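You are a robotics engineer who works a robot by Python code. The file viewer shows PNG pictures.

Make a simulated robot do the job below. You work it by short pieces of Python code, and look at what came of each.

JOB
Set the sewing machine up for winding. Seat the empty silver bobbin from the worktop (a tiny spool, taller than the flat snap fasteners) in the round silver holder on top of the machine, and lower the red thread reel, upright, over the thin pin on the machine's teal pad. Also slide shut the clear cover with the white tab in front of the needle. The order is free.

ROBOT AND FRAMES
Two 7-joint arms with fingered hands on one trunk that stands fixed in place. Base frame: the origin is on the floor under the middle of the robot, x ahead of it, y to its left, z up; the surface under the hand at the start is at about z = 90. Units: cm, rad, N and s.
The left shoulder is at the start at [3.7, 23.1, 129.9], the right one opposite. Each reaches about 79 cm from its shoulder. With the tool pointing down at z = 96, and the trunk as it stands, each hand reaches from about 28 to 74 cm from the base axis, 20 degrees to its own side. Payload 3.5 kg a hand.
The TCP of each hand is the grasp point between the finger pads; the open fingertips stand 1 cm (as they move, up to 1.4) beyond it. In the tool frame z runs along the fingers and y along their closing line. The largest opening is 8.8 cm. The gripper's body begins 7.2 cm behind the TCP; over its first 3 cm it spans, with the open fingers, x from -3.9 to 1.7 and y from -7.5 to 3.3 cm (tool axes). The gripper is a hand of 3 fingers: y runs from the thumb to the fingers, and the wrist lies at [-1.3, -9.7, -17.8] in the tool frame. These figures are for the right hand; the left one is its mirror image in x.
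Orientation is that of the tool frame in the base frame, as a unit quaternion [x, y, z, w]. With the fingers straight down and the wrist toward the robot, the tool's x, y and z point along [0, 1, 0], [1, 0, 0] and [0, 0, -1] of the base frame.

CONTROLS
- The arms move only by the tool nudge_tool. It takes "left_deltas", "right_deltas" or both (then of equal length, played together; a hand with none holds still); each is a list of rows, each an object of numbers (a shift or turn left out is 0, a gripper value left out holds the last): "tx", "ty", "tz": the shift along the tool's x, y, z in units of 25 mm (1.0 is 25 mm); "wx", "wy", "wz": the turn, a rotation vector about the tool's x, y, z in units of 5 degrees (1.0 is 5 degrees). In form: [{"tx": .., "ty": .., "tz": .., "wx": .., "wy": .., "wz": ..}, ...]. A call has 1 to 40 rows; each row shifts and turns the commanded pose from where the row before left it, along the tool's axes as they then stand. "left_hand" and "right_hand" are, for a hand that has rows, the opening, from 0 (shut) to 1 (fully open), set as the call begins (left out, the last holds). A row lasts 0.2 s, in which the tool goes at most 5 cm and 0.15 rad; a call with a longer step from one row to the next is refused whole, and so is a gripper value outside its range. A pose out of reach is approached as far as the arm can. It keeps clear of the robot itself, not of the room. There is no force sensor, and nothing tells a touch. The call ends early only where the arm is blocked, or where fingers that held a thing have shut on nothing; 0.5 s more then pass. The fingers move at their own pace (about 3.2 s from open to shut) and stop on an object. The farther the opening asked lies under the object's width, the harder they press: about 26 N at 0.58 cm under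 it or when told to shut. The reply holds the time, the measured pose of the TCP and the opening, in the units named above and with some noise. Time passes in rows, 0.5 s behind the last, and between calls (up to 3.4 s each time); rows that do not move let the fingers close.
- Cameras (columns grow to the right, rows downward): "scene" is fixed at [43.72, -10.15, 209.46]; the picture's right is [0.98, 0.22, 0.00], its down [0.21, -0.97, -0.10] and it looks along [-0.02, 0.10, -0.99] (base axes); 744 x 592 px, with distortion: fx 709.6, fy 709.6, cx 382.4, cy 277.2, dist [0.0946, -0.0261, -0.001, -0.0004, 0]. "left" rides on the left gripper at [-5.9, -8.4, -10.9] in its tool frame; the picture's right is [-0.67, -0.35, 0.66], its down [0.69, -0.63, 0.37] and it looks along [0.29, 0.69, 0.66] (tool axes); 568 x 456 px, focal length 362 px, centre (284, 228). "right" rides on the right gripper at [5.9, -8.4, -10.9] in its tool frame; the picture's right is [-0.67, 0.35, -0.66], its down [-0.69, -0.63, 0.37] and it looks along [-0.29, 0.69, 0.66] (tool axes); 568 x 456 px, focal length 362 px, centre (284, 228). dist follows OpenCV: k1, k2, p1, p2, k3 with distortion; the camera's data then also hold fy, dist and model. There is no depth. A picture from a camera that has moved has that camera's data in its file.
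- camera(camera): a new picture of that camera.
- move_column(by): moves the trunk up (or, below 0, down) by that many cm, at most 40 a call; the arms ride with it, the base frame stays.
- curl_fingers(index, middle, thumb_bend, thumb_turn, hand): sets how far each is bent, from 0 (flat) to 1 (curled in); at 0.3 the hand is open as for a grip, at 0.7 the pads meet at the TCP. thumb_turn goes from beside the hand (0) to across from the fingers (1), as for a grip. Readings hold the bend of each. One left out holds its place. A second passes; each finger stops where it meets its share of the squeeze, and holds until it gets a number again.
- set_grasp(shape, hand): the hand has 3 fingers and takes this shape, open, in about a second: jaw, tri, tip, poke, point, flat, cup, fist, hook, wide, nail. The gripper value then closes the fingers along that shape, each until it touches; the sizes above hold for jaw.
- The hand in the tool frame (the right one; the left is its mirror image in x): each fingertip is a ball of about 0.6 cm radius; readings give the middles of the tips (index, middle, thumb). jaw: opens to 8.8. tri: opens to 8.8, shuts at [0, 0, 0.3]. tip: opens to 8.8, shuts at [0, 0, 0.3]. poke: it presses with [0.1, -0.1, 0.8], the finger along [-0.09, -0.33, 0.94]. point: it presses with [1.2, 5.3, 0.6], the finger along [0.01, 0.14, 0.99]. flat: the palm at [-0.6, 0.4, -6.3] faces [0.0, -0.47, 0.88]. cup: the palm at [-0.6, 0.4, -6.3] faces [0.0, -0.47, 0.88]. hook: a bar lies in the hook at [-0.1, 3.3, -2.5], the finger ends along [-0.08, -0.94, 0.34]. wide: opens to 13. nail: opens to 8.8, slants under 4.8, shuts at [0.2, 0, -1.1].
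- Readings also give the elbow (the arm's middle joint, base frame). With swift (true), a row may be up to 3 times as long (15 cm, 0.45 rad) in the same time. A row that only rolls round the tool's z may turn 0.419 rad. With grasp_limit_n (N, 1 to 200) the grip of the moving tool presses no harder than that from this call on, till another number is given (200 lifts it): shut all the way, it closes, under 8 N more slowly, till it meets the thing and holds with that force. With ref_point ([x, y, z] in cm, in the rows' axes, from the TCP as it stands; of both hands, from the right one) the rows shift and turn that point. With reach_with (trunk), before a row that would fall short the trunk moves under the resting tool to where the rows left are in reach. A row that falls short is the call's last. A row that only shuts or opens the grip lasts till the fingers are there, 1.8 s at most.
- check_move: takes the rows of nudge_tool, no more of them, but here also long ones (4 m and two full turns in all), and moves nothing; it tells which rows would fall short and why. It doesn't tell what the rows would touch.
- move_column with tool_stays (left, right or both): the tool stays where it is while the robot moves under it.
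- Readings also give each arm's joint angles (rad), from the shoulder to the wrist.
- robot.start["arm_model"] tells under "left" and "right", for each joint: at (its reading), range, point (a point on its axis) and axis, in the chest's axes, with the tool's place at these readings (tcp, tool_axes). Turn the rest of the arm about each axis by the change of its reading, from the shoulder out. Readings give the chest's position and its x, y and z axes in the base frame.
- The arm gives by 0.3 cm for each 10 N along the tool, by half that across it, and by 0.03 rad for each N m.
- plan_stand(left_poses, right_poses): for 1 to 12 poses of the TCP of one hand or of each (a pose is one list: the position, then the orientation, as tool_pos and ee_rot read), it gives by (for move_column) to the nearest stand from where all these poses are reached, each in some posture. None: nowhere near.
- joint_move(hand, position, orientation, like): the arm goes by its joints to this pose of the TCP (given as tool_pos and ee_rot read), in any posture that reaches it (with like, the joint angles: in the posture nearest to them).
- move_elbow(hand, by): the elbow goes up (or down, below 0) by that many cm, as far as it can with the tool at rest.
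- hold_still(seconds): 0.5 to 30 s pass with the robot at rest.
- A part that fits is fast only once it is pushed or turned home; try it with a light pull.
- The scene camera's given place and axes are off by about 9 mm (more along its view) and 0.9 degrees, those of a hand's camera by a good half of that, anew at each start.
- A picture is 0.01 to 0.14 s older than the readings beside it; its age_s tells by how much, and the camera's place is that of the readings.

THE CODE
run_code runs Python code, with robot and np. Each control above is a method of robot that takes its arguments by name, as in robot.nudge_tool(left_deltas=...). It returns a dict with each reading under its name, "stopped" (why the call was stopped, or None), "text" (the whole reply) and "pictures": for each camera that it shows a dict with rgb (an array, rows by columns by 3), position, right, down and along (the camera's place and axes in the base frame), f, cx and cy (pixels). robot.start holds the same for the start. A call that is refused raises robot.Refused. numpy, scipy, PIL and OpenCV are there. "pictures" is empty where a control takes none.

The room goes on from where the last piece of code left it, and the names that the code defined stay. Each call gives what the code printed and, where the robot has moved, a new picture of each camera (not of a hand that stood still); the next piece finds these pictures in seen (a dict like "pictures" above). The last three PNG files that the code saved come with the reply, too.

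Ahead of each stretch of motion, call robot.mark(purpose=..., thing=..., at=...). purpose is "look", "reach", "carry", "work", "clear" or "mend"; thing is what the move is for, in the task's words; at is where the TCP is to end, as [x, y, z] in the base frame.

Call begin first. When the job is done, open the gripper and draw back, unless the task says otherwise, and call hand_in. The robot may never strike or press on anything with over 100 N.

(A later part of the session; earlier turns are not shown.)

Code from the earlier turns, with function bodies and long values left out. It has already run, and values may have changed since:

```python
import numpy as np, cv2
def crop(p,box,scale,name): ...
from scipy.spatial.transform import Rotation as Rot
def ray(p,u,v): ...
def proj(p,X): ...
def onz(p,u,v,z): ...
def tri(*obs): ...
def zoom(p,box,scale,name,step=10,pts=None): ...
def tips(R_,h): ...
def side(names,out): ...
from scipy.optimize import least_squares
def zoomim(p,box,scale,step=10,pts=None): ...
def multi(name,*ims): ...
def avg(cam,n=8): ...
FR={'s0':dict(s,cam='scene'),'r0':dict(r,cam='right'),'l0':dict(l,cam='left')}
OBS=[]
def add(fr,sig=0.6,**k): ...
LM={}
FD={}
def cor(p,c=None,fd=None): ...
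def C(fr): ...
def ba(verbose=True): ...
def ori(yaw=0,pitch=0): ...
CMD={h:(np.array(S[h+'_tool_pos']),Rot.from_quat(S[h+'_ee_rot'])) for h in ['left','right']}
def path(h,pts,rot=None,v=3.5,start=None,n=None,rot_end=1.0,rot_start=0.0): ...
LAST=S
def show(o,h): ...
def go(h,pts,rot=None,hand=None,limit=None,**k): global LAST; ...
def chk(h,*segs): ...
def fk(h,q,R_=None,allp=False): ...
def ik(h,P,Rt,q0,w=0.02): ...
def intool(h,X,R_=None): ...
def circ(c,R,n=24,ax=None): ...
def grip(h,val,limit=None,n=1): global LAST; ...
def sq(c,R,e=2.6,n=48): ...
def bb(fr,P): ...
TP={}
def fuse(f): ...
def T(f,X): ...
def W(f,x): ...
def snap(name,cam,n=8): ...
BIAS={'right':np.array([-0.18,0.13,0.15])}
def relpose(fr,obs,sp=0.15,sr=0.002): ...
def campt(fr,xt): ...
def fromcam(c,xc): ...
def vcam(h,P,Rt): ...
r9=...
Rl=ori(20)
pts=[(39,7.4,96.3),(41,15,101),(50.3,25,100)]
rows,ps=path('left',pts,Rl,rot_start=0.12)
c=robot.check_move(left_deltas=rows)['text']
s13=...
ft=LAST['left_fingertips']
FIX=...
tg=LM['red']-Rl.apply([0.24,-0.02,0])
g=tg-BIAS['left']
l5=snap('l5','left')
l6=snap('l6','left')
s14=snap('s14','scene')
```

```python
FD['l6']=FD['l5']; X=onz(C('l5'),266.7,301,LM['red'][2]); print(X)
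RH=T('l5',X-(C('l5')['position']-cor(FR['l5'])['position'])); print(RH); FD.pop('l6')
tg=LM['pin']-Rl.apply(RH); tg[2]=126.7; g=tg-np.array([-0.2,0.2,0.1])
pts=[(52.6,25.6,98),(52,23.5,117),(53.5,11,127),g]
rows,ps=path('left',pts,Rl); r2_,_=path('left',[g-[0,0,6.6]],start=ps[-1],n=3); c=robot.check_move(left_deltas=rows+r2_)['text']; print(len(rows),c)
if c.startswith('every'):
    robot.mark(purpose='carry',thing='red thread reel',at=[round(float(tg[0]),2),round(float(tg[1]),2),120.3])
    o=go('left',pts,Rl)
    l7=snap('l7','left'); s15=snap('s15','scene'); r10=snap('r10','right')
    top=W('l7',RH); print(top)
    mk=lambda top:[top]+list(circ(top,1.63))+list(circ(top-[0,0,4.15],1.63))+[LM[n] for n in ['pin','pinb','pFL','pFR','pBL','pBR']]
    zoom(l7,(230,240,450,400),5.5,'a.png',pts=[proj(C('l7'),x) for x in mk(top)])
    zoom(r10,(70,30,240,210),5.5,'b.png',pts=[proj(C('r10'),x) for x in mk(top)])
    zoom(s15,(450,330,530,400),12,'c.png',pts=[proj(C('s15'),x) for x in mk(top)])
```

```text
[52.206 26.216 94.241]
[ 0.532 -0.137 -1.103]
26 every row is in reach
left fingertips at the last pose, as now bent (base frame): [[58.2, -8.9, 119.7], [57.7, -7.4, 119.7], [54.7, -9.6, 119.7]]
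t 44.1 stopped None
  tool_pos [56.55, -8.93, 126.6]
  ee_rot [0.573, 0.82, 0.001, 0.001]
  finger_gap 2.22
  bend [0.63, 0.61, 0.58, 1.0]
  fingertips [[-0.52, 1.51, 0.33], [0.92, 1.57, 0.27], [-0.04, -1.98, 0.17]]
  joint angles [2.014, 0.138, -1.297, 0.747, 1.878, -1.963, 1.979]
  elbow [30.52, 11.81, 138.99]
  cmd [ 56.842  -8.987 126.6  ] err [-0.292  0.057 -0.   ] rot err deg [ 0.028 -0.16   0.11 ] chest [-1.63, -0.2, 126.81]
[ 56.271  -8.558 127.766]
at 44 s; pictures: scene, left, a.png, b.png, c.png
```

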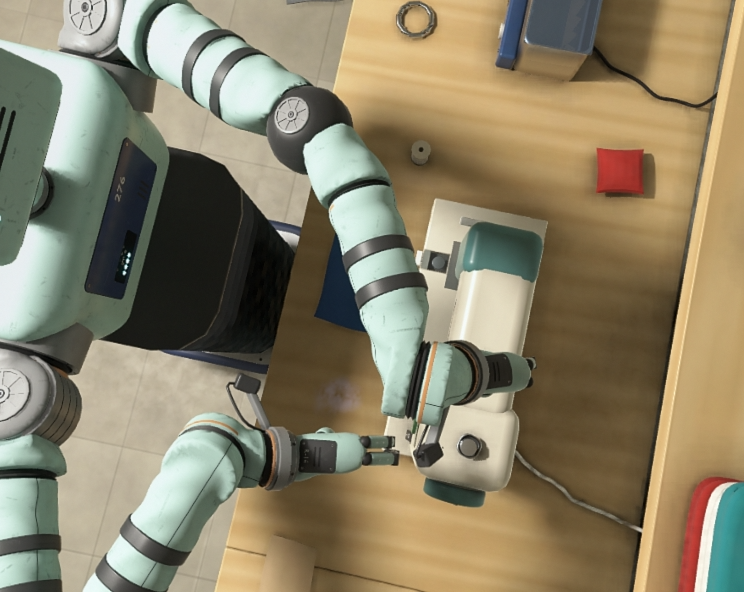

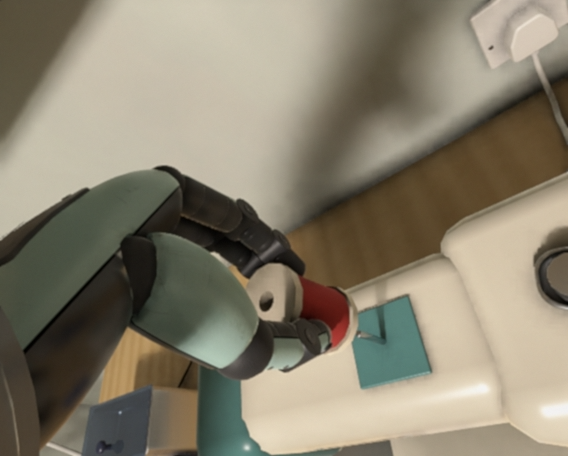

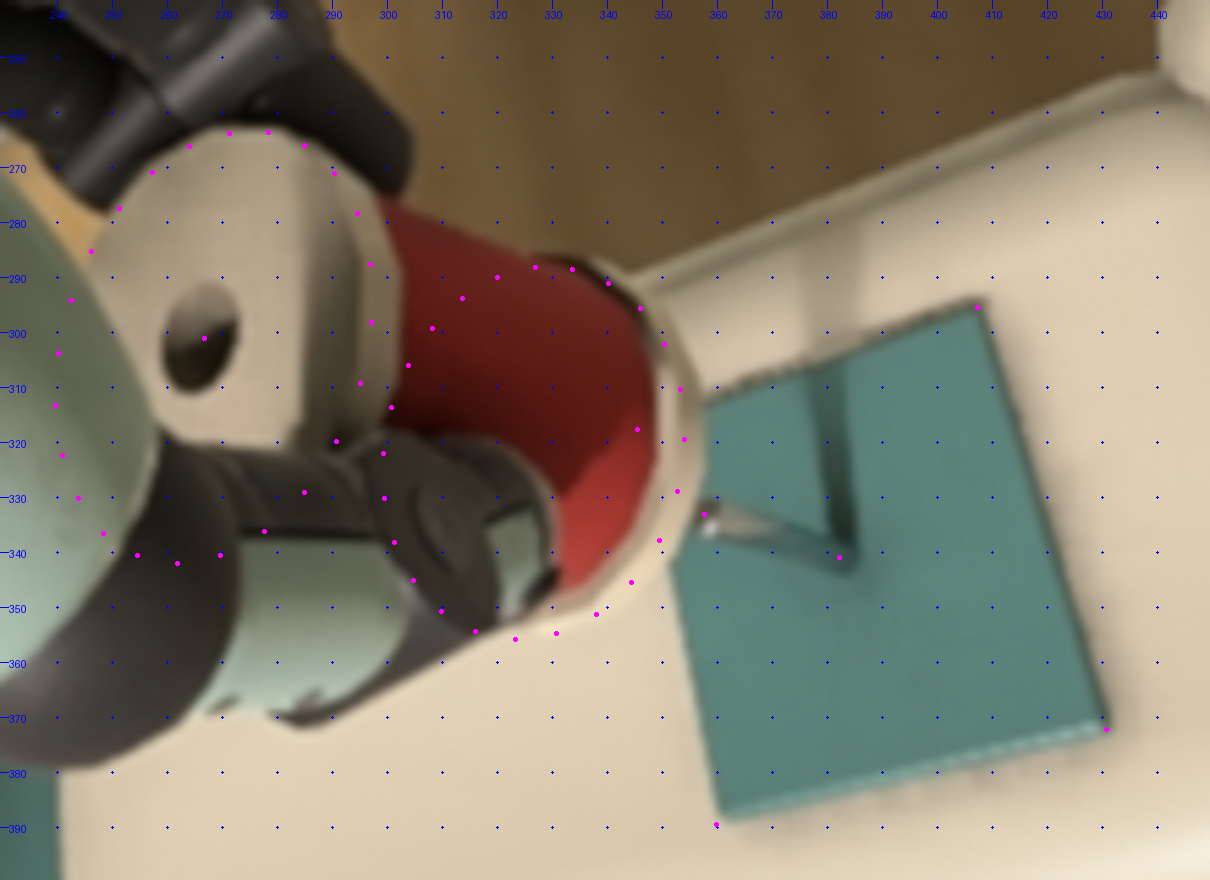

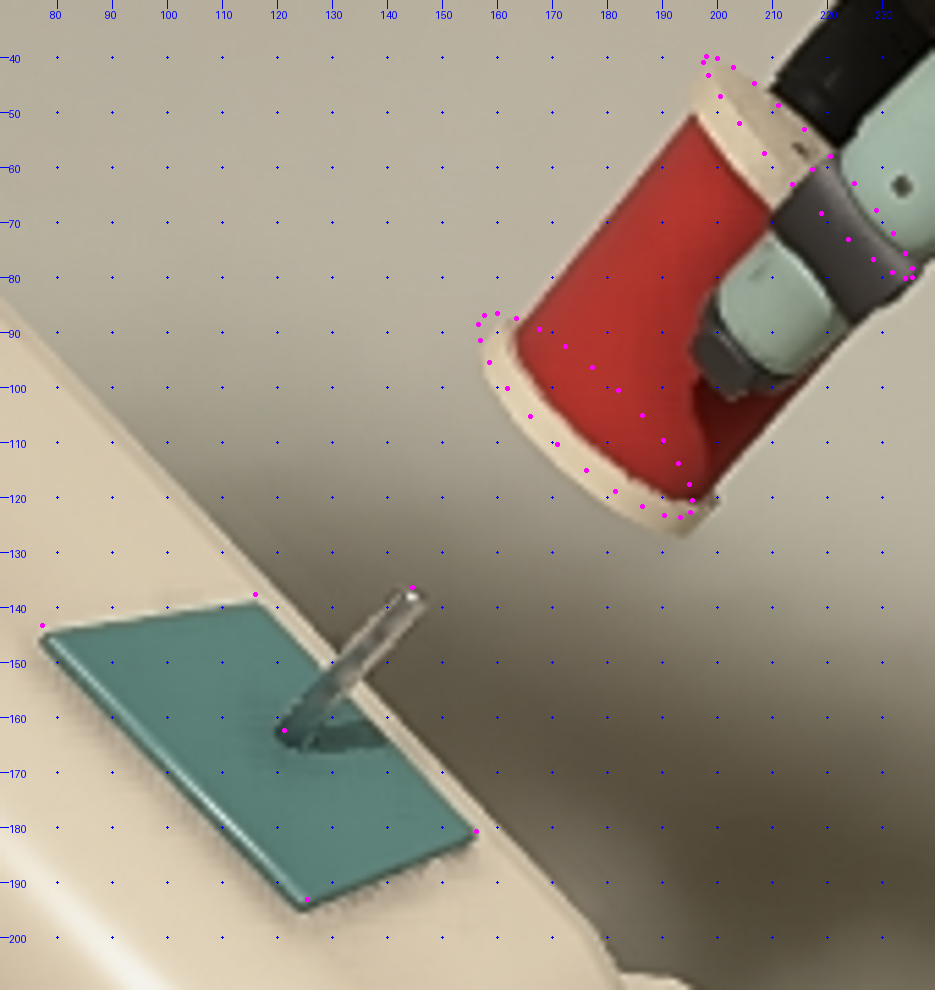

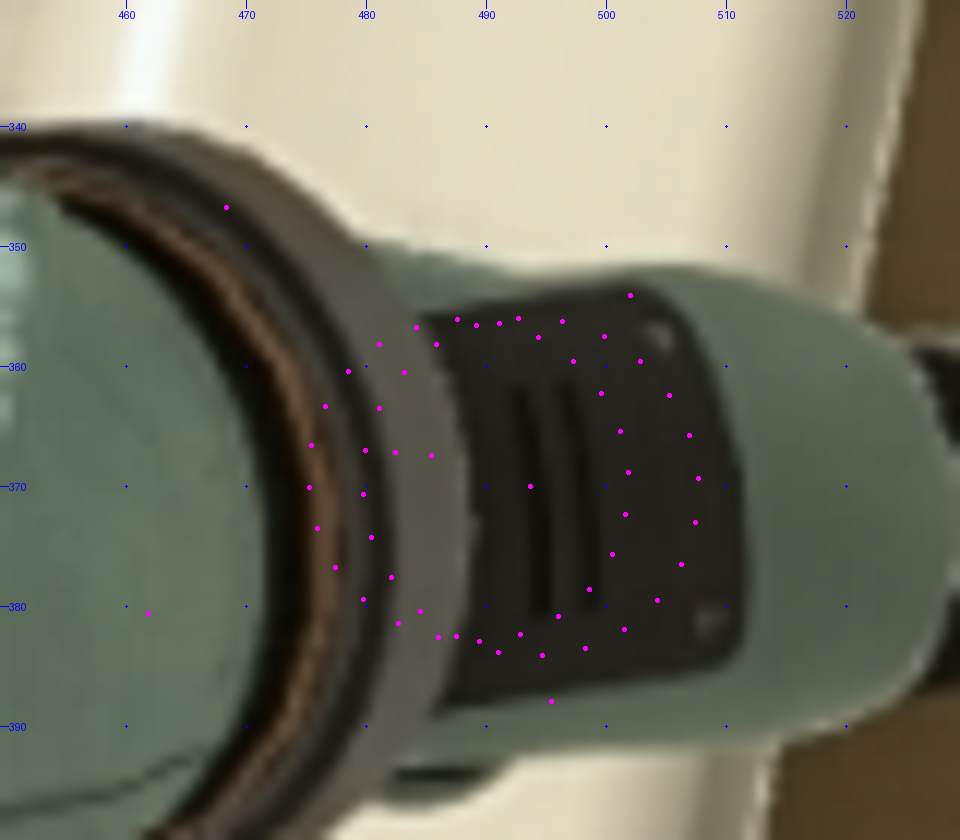

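```python
from scipy.ndimage import map_coordinates, gaussian_filter
def shift(a,b,box):
    A=cv2.cvtColor(a['rgb'],cv2.COLOR_RGB2GRAY).astype(np.float32);B=cv2.cvtColor(b['rgb'],cv2.COLOR_RGB2GRAY).astype(np.float32)
    w=np.array([[1,0,box[0]],[0,1,box[1]]],np.float32)
    cc,w=cv2.findTransformECC(A[box[1]:box[3],box[0]:box[2]],B,w,cv2.MOTION_TRANSLATION,(3,100,1e-6),None,3); return w[:,2]-box[:2]
sh=shift(r9,r10,(72,140,130,200)); print(sh)
R9={o[1]:np.array(o[2:4]) for o in OBS if o[0]=='r9' and o[1]!='bob2'}
add('r10',**{n:tuple(uv+sh) for n,uv in R9.items()})
add('l7',pFL=(360.5,389),pFR=(430.3,371.3),pBR=(407.3,295),pinb=(382.5,340.8)); add('l7',sig=1,pin=(358,333.6),screw=(491,47.7))
ba(['pin','pinb','red'])
def edge(img,p,nrm,w=3.5):
    ts=np.arange(-w,w+.01,0.1); q=p+ts[:,None]*nrm; v=np.stack([map_coordinates(img[...,k],[q[:,1],q[:,0]],order=3,prefilter=False) for k in range(3)],1)
    g=np.linalg.norm(np.gradient(v,axis=0),axis=1); i=g.argmax(); return q[i],g[i]*10,0<i<len(ts)-1
def curves(c,top,ax,D):
    Rt,Rf,h1,h2,H=D; ax=ax/np.linalg.norm(ax); v=c['position']-top; v=v-ax*(v@ax); dist=np.linalg.norm(v); e1=v/dist; e2=np.cross(ax,e1); al=np.arccos(Rt/dist)
    ring=lambda R,h,a0,a1,n:np.array([top-ax*h+R*(np.cos(a)*e1+np.sin(a)*e2) for a in np.linspace(a0,a1,n)])
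    line=lambda sg:np.array([top-ax*h+Rt*(np.cos(al)*e1+sg*np.sin(al)*e2) for h in np.linspace(1.4,2.8,10)])
    o=dict(sL=line(-1),sR=line(1),tb=ring(Rt,h2,-1.25,1.25,24),fl=ring(Rf,h1,-0.9,0.9,16),bot=ring(Rf,H,-1.3,1.3,24),hole=ring(0.41,0,0,6.0,16))
    return {k:np.array([proj(c,x) for x in P]) for k,P in o.items()}
def normals(q):
    t=np.gradient(q,axis=0); t/=np.linalg.norm(t,axis=1)[:,None]; return np.c_[-t[:,1],t[:,0]]
def measure(fr,top,ax,D,occ,skip=(),w=3):
    img=FR[fr]['rgb'].astype(float); out=[]
    for k,q in curves(C(fr),top,ax,D).items():
        if k in skip: continue
        for i,(p,nm) in enumerate(zip(q,normals(q))):
            if any(cv2.pointPolygonTest(np.array(pg,np.float32),(float(p[0]),float(p[1])),False)>=0 for pg in occ): continue
            e,g,ok=edge(img,p,nm,w)
            if ok and g>8: out.append((k,i,e,nm))
    return out
def resid(fr,ms,top,ax,D):
    cv=curves(C(fr),top,ax,D); return np.array([(cv[k][i]-e)@nm for k,i,e,nm in ms])
D=np.array([1.47,1.63,0.38,3.85,4.25]); top0=LM['red'].copy(); Z=np.array([0,0,1.])
occ={'l4':[],'l5':[[(250,334),(300,341),(332,342),(345,360),(250,390)]]}
for it in range(3):
    ms={f:measure(f,top0,Z,D,occ[f],w=2.5) for f in occ}
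    o=least_squares(lambda x:np.r_[np.concatenate([resid(f,ms[f],x[:3],Z,x[3:]) for f in ms])/0.5,(x[:3]-LM['red'])/0.05],np.r_[top0,D],loss='soft_l1'); top0,D=o.x[:3],o.x[3:]
    print(top0,D,np.std(o.fun)*.5)
multi('a.png',*[zoomim(FR[f],b,6,pts=[m[2] for m in ms[f]]) for f,b in [('l4',(305,250,410,345)),('l5',(240,250,370,360))]])
```

```text
[-0.476 -1.308]
cost 40.6 n 214
scene [ 0.73 -0.17  0.23] [-0.13 -0.35 -2.35]
left [-0.13  0.01  0.1 ] [-0.02 -0.28 -1.  ]
right [ 0.48 -0.8   0.03] [ 0.53 -0.2   0.11]
fix res [[0.2, 0.2], [-0.5, -0.4], [0.5, -0.5], [0.3, 0.9], [0.4, -0.2], [-1.2, -0.2], [0.7, -1.6], [0.6, 0.1], [-1.8, -0.2], [0.7, 0.1], [0.2, 0.7], [0.3, 1.3], [0.2, -0.2], [0.9, 0.2], [-0.1, 0.2], [-0.1, 1.7], [-0.9, 0.6], [-0.7, -0.2], [-0.9, -1.6], [-0.4, -0.5], [0.1, -0.3]]
pin [ 56.33  -8.35 120.17] [0.05 0.04 0.06]
pinb [ 56.34  -8.35 117.33] [0.06 0.04 0.07]
red [52.4  26.01 94.25] [0.07 0.08 0.11]
[52.419 26.048 94.224] [1.468 1.658 0.41  3.995 4.293] 0.6839896159113938
[52.415 26.043 94.228] [1.466 1.642 0.432 3.994 4.385] 0.7528804650864585
[52.416 26.044 94.228] [1.466 1.641 0.433 3.995 4.403] 0.6974961498372376
at 44 s; pictures: a.png
```

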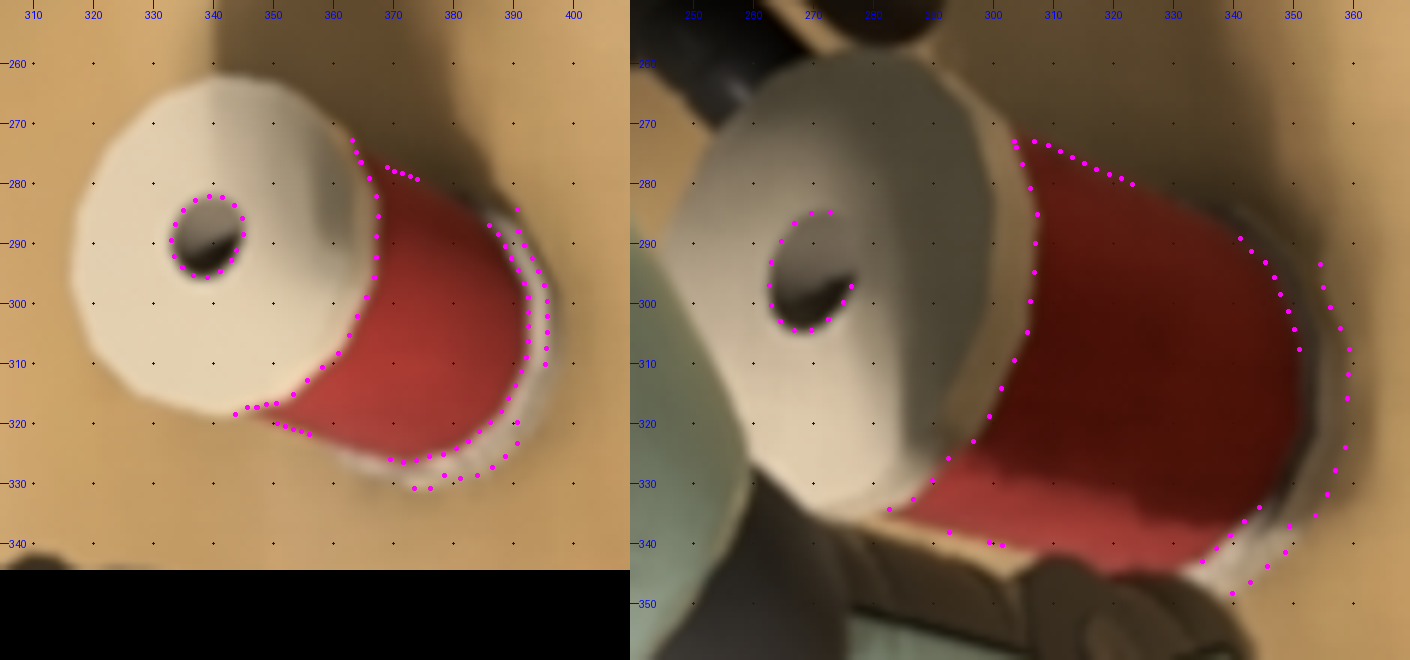

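```python
occL=[[(255,318),(295,315),(322,316),(334,332),(333,349),(315,360),(255,390)],[(290,255),(307,262),(306,274),(298,280)]]
def fitreel(frs,top,ax,occs,show=None):
    top=np.array(top);ax=np.array(ax);Dd=D.copy()
    for it,w in enumerate([4,2.5,1.8,1.5]):
        ms={f:measure(f,top,ax,Dd,occs[f],skip=('hole',) if f[0]=='r' else (),w=w) for f in frs}
        o=least_squares(lambda x:np.r_[np.concatenate([resid(f,ms[f],x[:3],np.r_[x[3:5],1],x[5:]) for f in ms])/0.4,(x[5:]-D)/0.02],np.r_[top,ax[:2]/ax[2],Dd],loss='soft_l1')
        top=o.x[:3];ax=np.r_[o.x[3:5],1];ax/=np.linalg.norm(ax);Dd=o.x[5:]
    sd=np.sqrt(np.diag(np.linalg.inv(o.jac.T@o.jac)))
    print('top',top,'axis',ax,'tilt',np.degrees(np.arccos(ax[2])).round(1),'bottom',top-ax*Dd[4],Dd,'rms',np.std(o.fun)*.4,sd[:5])
    if show: multi('a.png',*[zoomim(FR[f],b,6,pts=np.concatenate(list(curves(C(f),top,ax,Dd).values()))) for f,b in show]); multi('b.png',*[zoomim(FR[f],b,6,pts=[m[2] for m in ms[f]]) for f,b in show])
    return top,ax,top-ax*Dd[4]
occR=[[(221,55),(207,68),(193,91),(194,102),(204,104),(217,100),(240,80)]]
top,ax,bot=fitreel(['l7','r10'],W('l7',RH),[-0.03,0.02,1],{'l7':occL,'r10':occR},show=[('l7',(240,250,370,365)),('r10',(145,30,245,135))])
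print(LM['pin'],C('l7')['position']-cor(FR['l7'])['position'])
fitreel(['l7'],top,ax,{'l7':occL}); fitreel(['r10'],top,ax,{'r10':occR}); FD['l6']=FD['l5']; fitreel(['l6'],W('l6',RH),Z,{'l6':occL})
```

```text
top [ 56.228  -8.615 127.892] axis [-0.022  0.025  0.999] tilt 1.9 bottom [ 56.324  -8.724 123.47 ] [1.439 1.609 0.425 4.011 4.424] rms 0.2875453643459149 [0.009 0.009 0.012 0.003 0.003]
[ 56.327  -8.354 120.174] [0.    0.    0.004]
top [ 56.277  -8.533 127.807] axis [-0.011  0.027  1.   ] tilt 1.7 bottom [ 56.328  -8.652 123.39 ] [1.468 1.633 0.427 3.972 4.419] rms 0.22424742952013865 [0.039 0.062 0.07  0.005 0.006]
top [ 56.137  -8.661 127.915] axis [-0.028  0.019  0.999] tilt 1.9 bottom [ 56.259  -8.746 123.515] [1.443 1.628 0.42  4.008 4.403] rms 0.16124272995956015 [0.266 0.077 0.088 0.017 0.01 ]
top [52.163 26.139 94.354] axis [ 0.    -0.006  1.   ] tilt 0.3 bottom [52.161 26.164 89.935] [1.467 1.633 0.42  3.975 4.419] rms 0.2737940397343855 [0.04  0.064 0.073 0.004 0.006]
at 44 s; pictures: a.png, b.png
```

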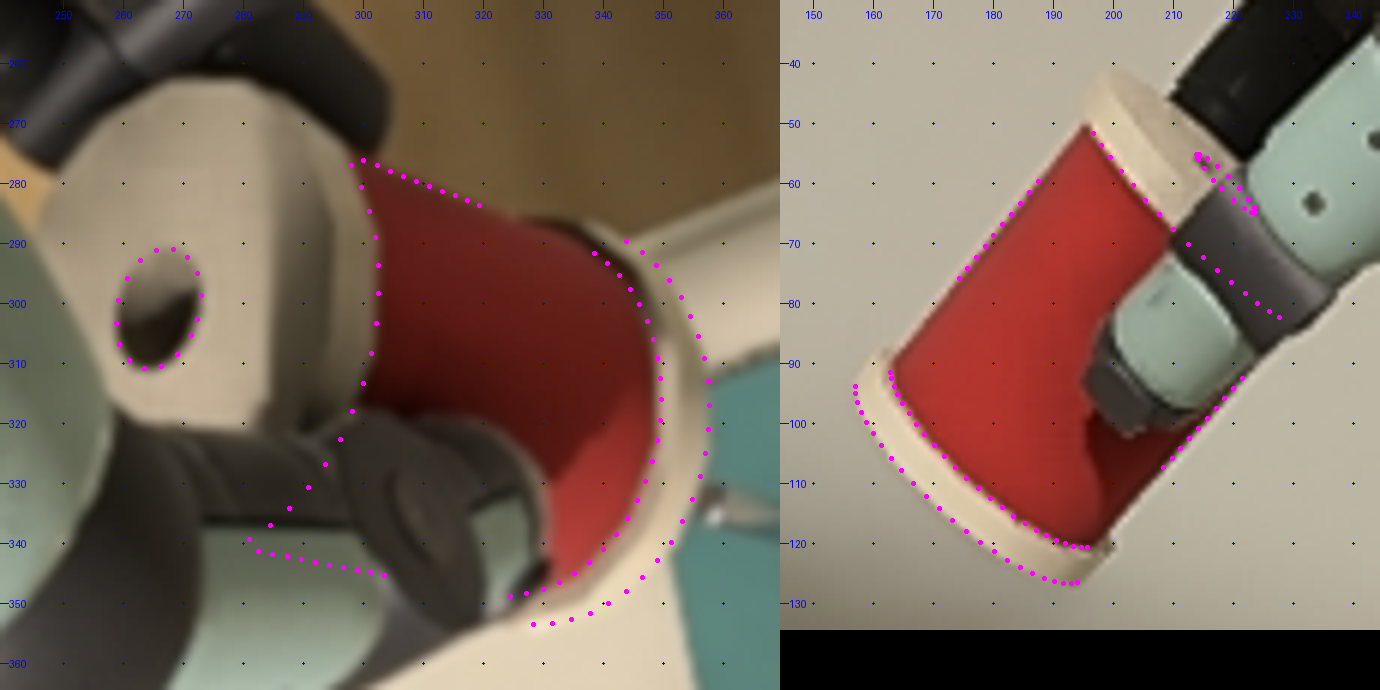

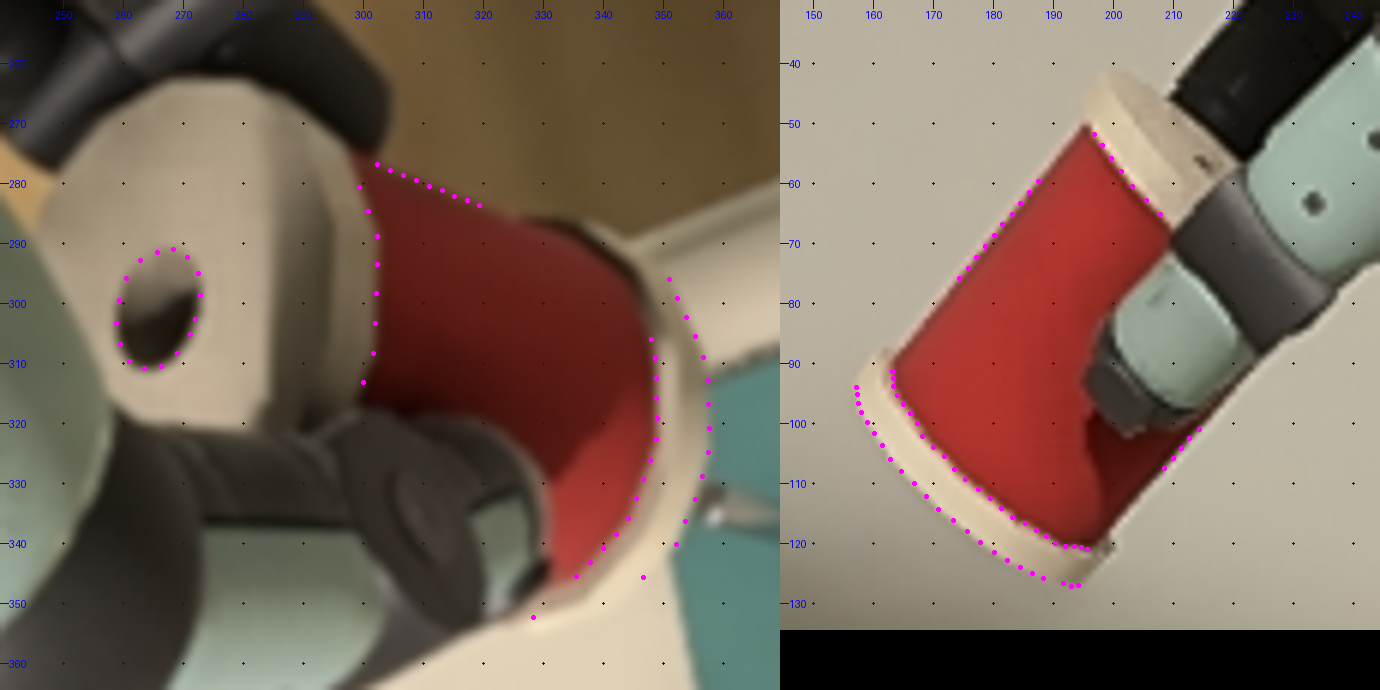

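```python
dR=Rot.align_vectors([Z],[ax])[0]; Pn=TP['l7'][0]
want=LM['pin']+[0,0,0.6]; Pnew=want+dR.apply(Pn-bot); d=Pnew-Pn; print(d,np.degrees(dR.as_rotvec()))
RHt=T('l7',top); RHa=TP['l7'][1].inv().apply(ax)
o=go('left',[CMD['left'][0]+d*[1,1,0.55],CMD['left'][0]+d],dR*CMD['left'][1],n=5,rot_end=0.6)
l8=snap('l8','left'); r11=snap('r11','right')
sh=shift(r9,r11,(72,140,112,185)); print(sh)
x,c_,f_=relpose('r11',{n:uv+sh for n,uv in R9.items()}); FD['r11']=x
zoom(l8,(320,260,450,400),7,'c.png',pts=[proj(C('l8'),LM[n]) for n in ['pin','pinb','pFL','pFR','pBL','pBR']])
top,ax,bot=fitreel(['l8','r11'],W('l8',RHt),TP['l8'][1].apply(RHa),{'l8':occL,'r11':[np.array(occR[0])+[-24,30]]},show=[('l8',(240,250,370,365)),('r11',(110,60,220,175))])
print(bot-LM['pin'],W('l8',RHt))
```

```text
[ 0.073  0.292 -2.71 ] [1.409 1.246 0.   ]
t 45.4 stopped None
  tool_pos [56.65, -8.6, 123.93]
  ee_rot [0.573, 0.82, 0.004, -0.018]
  finger_gap 2.27
  bend [0.63, 0.61, 0.58, 1.0]
  fingertips [[-0.52, 1.51, 0.33], [0.92, 1.57, 0.27], [-0.12, -1.96, 0.18]]
  joint angles [1.97, 0.131, -1.314, 0.764, 1.864, -1.96, 1.986]
  elbow [30.77, 12.28, 137.63]
  cmd [ 56.915  -8.695 123.89 ] err [-0.265  0.095  0.04 ] rot err deg [0.15  0.179 0.11 ] chest [-1.62, -0.2, 126.81]
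[-0.383 -1.26 ]
top [ 56.41   -8.276 125.259] axis [ 0.009 -0.004  1.   ] tilt 0.6 bottom [ 56.369  -8.258 120.856] [1.449 1.639 0.402 3.996 4.403] rms 0.23090509798309755 [0.01  0.009 0.012 0.003 0.003]
[0.042 0.096 0.682] [ 56.399  -8.259 125.287]
at 45 s; pictures: scene, left, c.png, a.png, b.png
```

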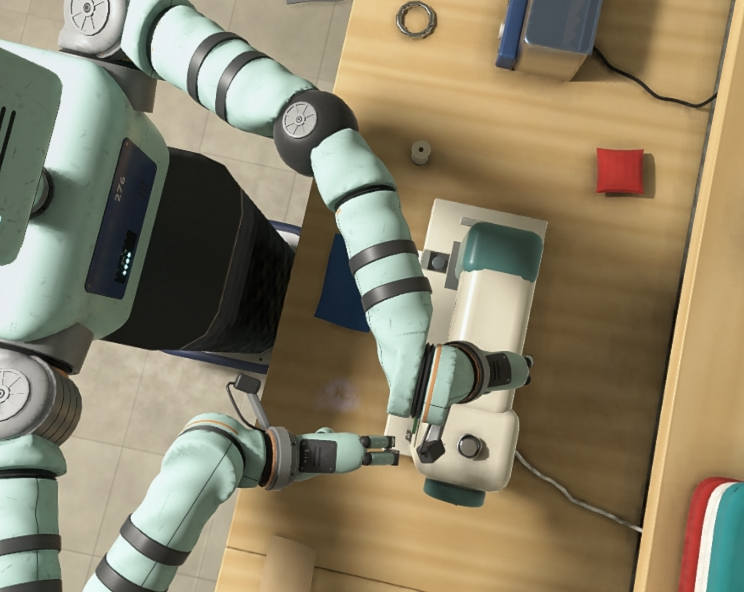

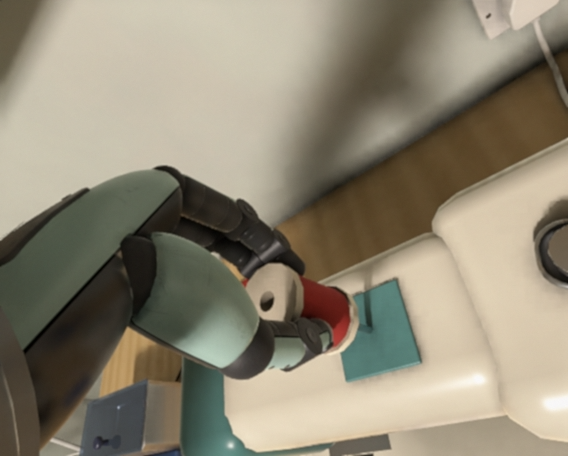

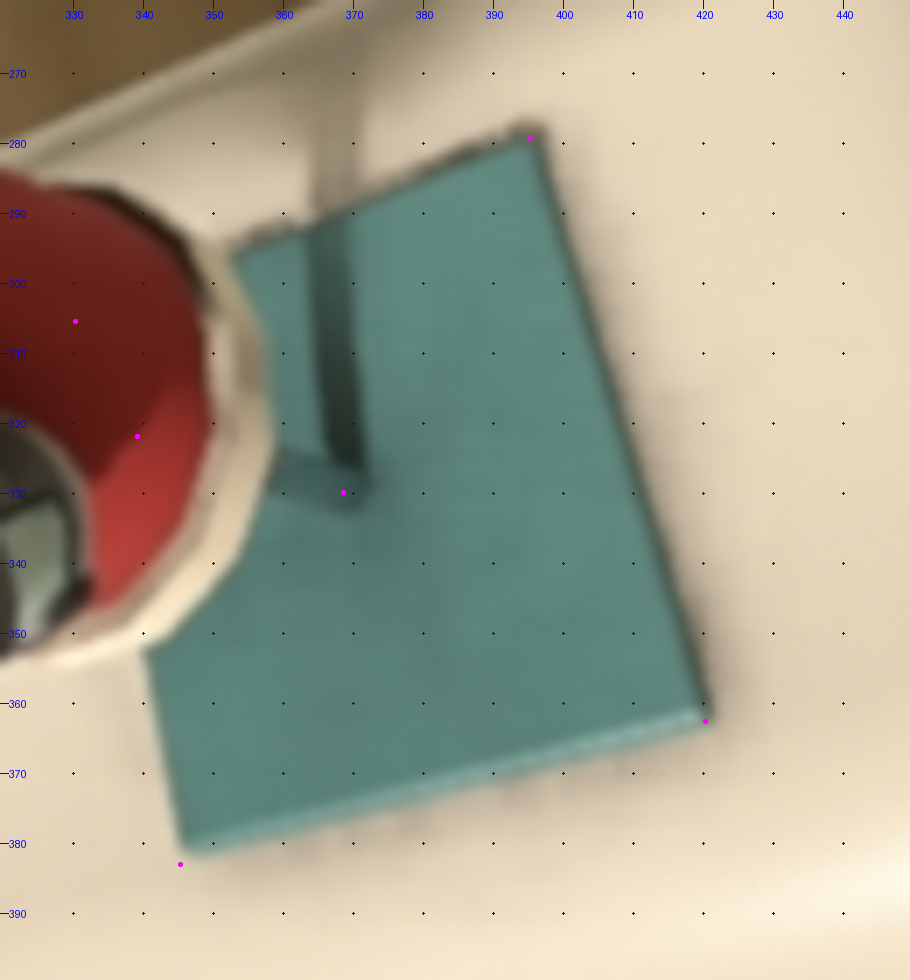

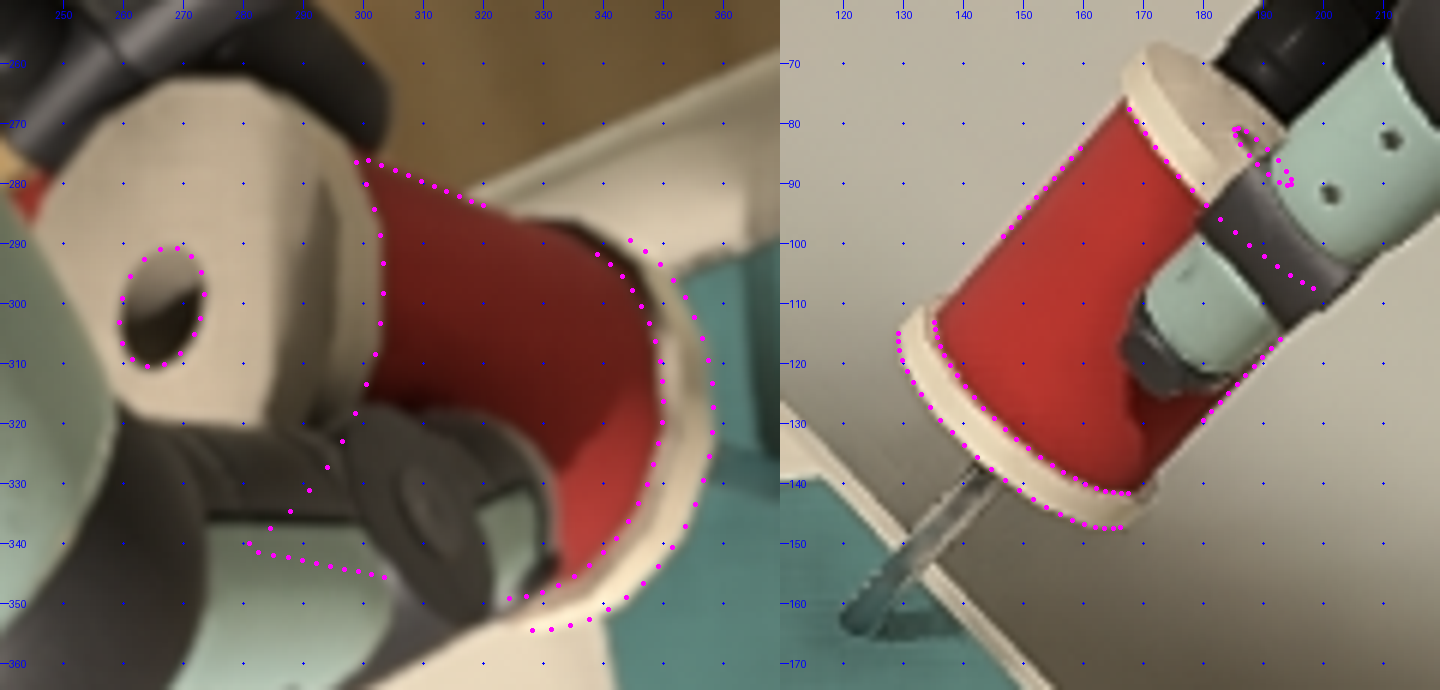

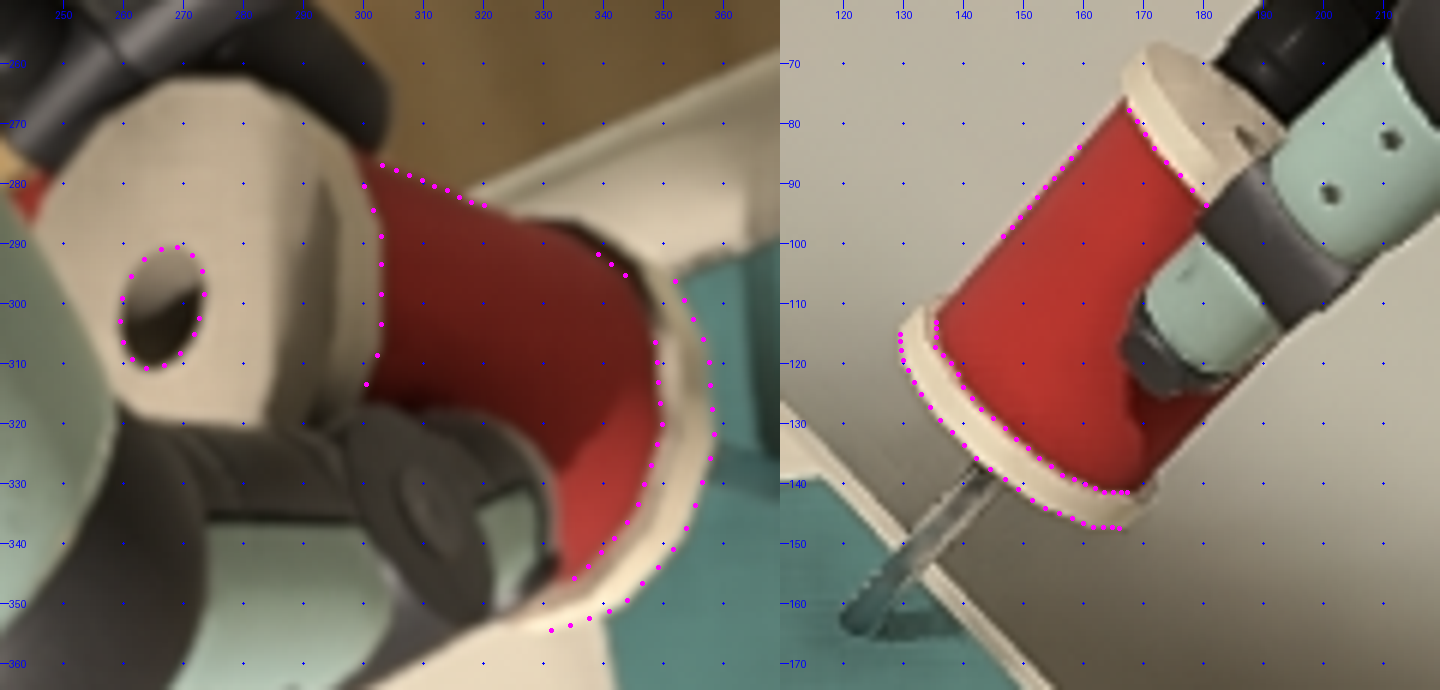

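```python
x,c_,f_=relpose('l8',dict(pFL=(345.7,382),pFR=(420,361.3),pBR=(395.3,278.8),pinb=(368.5,329))); FD['l8']=x
top,ax,bot=fitreel(['l8','r11'],top,ax,{'l8':occL,'r11':[np.array(occR[0])+[-27,26]]})
e=bot-LM['pin']; print(e)
if np.abs(e[:2]).max()<0.2:
    c0=CMD['left'][0]
    o=go('left',[c0+[-e[0],-e[1],-0.4],c0+[-e[0],-e[1],-1.4]],None,n=5)
    l9=snap('l9','left'); r12=snap('r12','right')
    sh=shift(r9,r12,(72,140,108,180)); FD['r12']=relpose('r12',{n:uv+sh for n,uv in R9.items()})[0]
    print('reel shift in hand px',shift(l8,l9,(252,268,345,316)))
    top,ax,bot=fitreel(['l9','r12'],W('l9',RHt),TP['l9'][1].apply(RHa),{'l9':occL,'r12':[np.array(occR[0])+[-39,41]]},show=[('l9',(240,250,370,365)),('r12',(100,70,210,185))])
    print(bot-LM['pin'],W('l9',RHt))
```

```text
top [ 56.369  -8.268 125.293] axis [0.01 0.   1.  ] tilt 0.6 bottom [ 56.325  -8.269 120.873] [1.44  1.631 0.419 4.013 4.419] rms 0.2516054283026689 [0.01  0.009 0.012 0.003 0.003]
[-0.002  0.085  0.699]
t 46.7 stopped None
  tool_pos [56.63, -8.75, 122.43]
  ee_rot [0.573, 0.82, 0.004, -0.018]
  finger_gap 2.27
  bend [0.63, 0.61, 0.58, 1.0]
  fingertips [[-0.52, 1.51, 0.33], [0.92, 1.57, 0.27], [-0.12, -1.96, 0.18]]
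  joint angles [1.946, 0.131, -1.325, 0.791, 1.845, -1.941, 2.002]
  elbow [30.9, 12.49, 137.1]
  cmd [ 56.917  -8.78  122.49 ] err [-0.287  0.03  -0.06 ] rot err deg [0.15  0.179 0.11 ] chest [-1.62, -0.2, 126.81]
reel shift in hand px [-0.232  0.007]
top [ 56.323  -8.499 123.731] axis [ 0.011 -0.006  1.   ] tilt 0.7 bottom [ 56.275  -8.471 119.366] [1.463 1.653 0.384 3.952 4.365] rms 0.358458944858873 [0.011 0.01  0.016 0.003 0.003]
[-0.053 -0.118 -0.808] [ 56.327  -8.472 123.736]
at 47 s; pictures: scene, left, a.png, b.png
```

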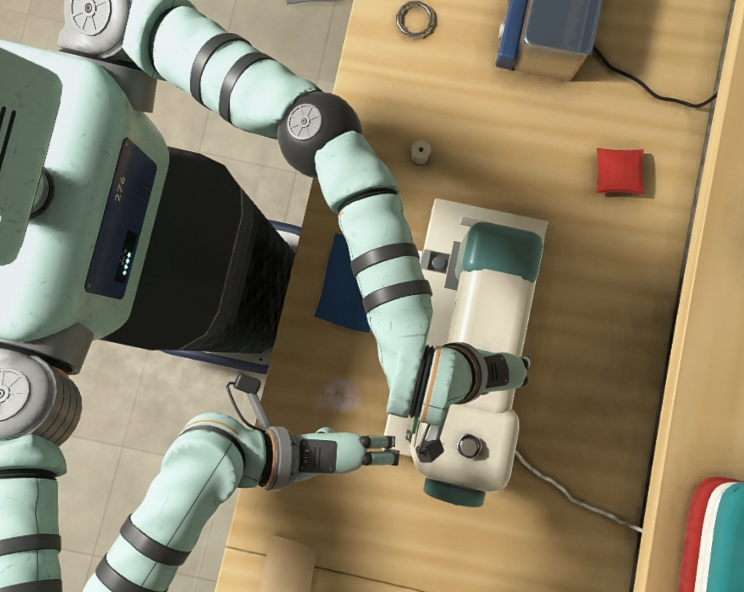

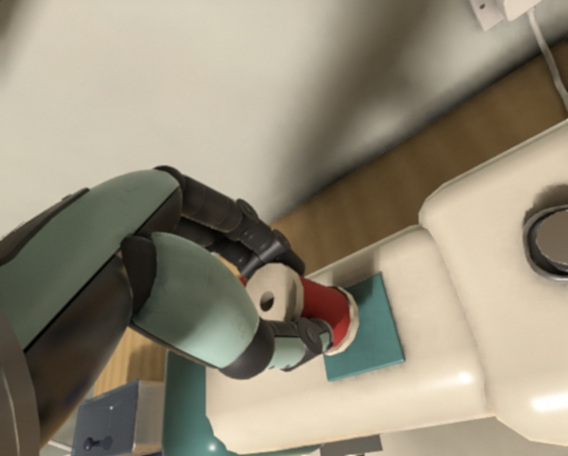

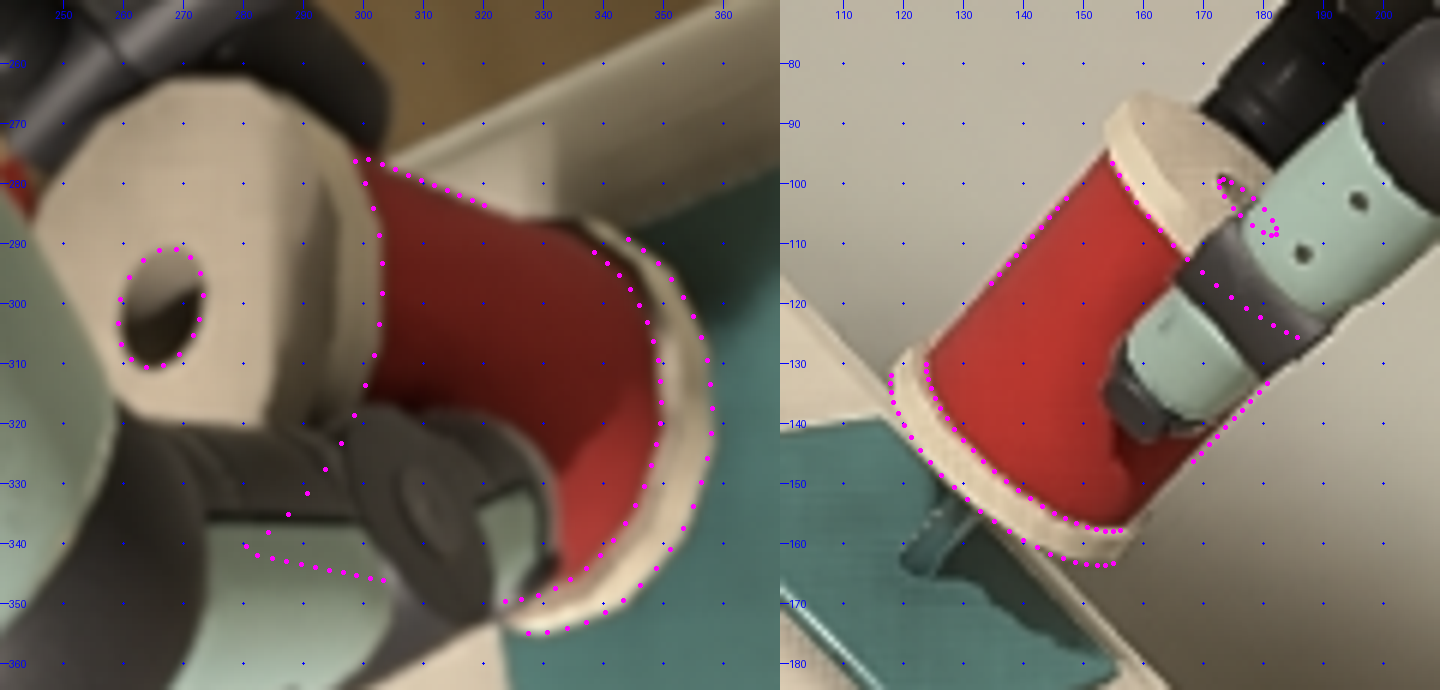

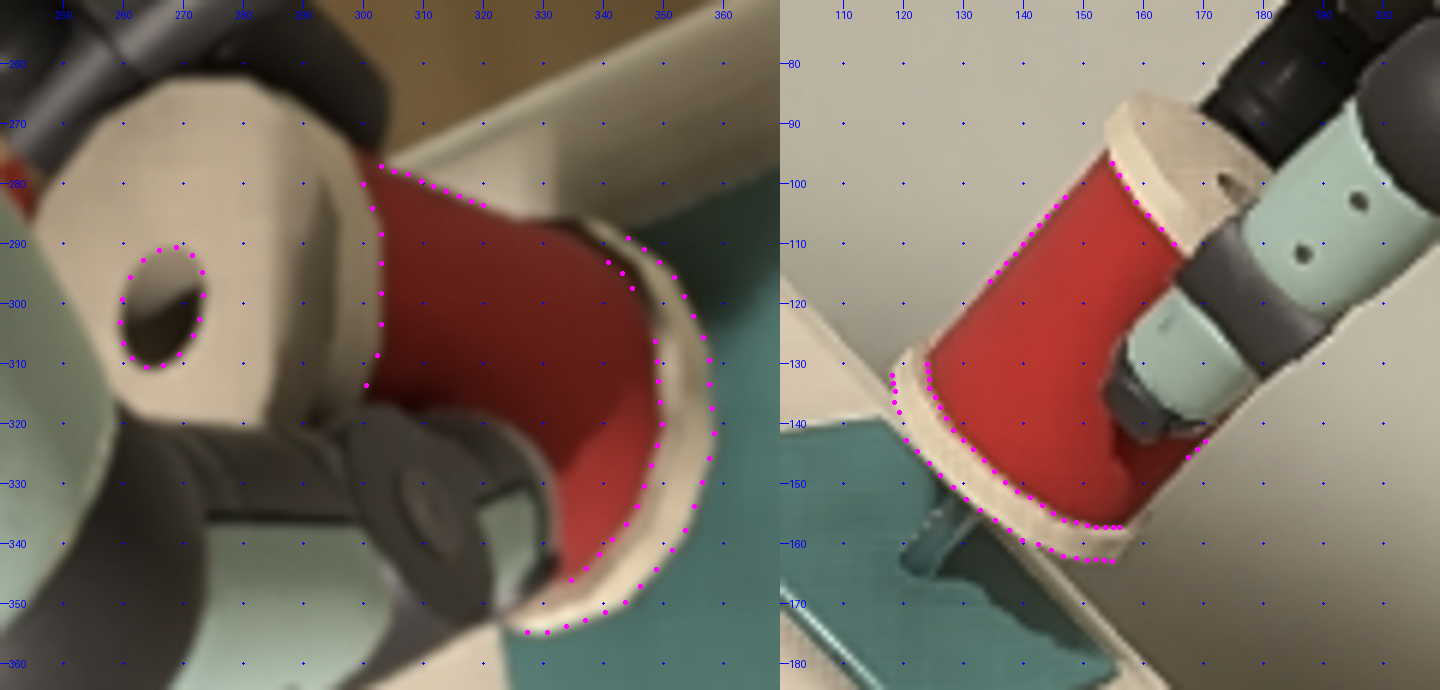

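```python
o=go('left',[CMD['left'][0]+[0.02,0.07,-2.17]],None,n=6)
l10=snap('l10','left'); r13=snap('r13','right')
sh=shift(r9,r13,(72,140,98,170)); FD['r13']=relpose('r13',{n:uv+sh for n,uv in R9.items()})[0]
print('reel shift in hand px',shift(l9,l10,(252,268,345,316)))
top,ax,bot=fitreel(['l10','r13'],W('l10',RHt),TP['l10'][1].apply(RHa),{'l10':occL,'r13':[np.array(occR[0])+[-58,60]]},show=[('l10',(240,250,400,375)),('r13',(70,90,200,205))])
print(bot-LM['pin'],W('l10',RHt),[LM[n][2] for n in ['pFL','pFR','pBL','pBR']])
```

```text
t 48.4 stopped None
  tool_pos [56.65, -8.65, 120.38]
  ee_rot [0.572, 0.82, 0.005, -0.017]
  finger_gap 2.31
  bend [0.63, 0.61, 0.58, 1.0]
  fingertips [[-0.52, 1.51, 0.33], [0.92, 1.57, 0.27], [-0.12, -1.96, 0.18]]
  joint angles [1.908, 0.141, -1.342, 0.843, 1.815, -1.916, 2.032]
  elbow [31.53, 13.1, 135.9]
  cmd [ 56.937  -8.71  120.32 ] err [-0.287  0.06   0.06 ] rot err deg [0.18  0.019 0.202] chest [-1.68, -0.21, 126.81]
reel shift in hand px [-0.562 -0.114]
top [ 56.336  -8.266 121.622] axis [0.001 0.002 1.   ] tilt 0.1 bottom [ 56.33   -8.275 117.208] [1.451 1.641 0.42  4.008 4.414] rms 0.30838284485851397 [0.011 0.01  0.013 0.003 0.003]
[ 0.003  0.079 -2.966] [ 56.308  -8.295 121.674] [np.float64(117.21047550452981), np.float64(117.18682087593344), np.float64(117.19299421133768), np.float64(117.14491498028505)]
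at 48 s; pictures: scene, left, a.png, b.png
```

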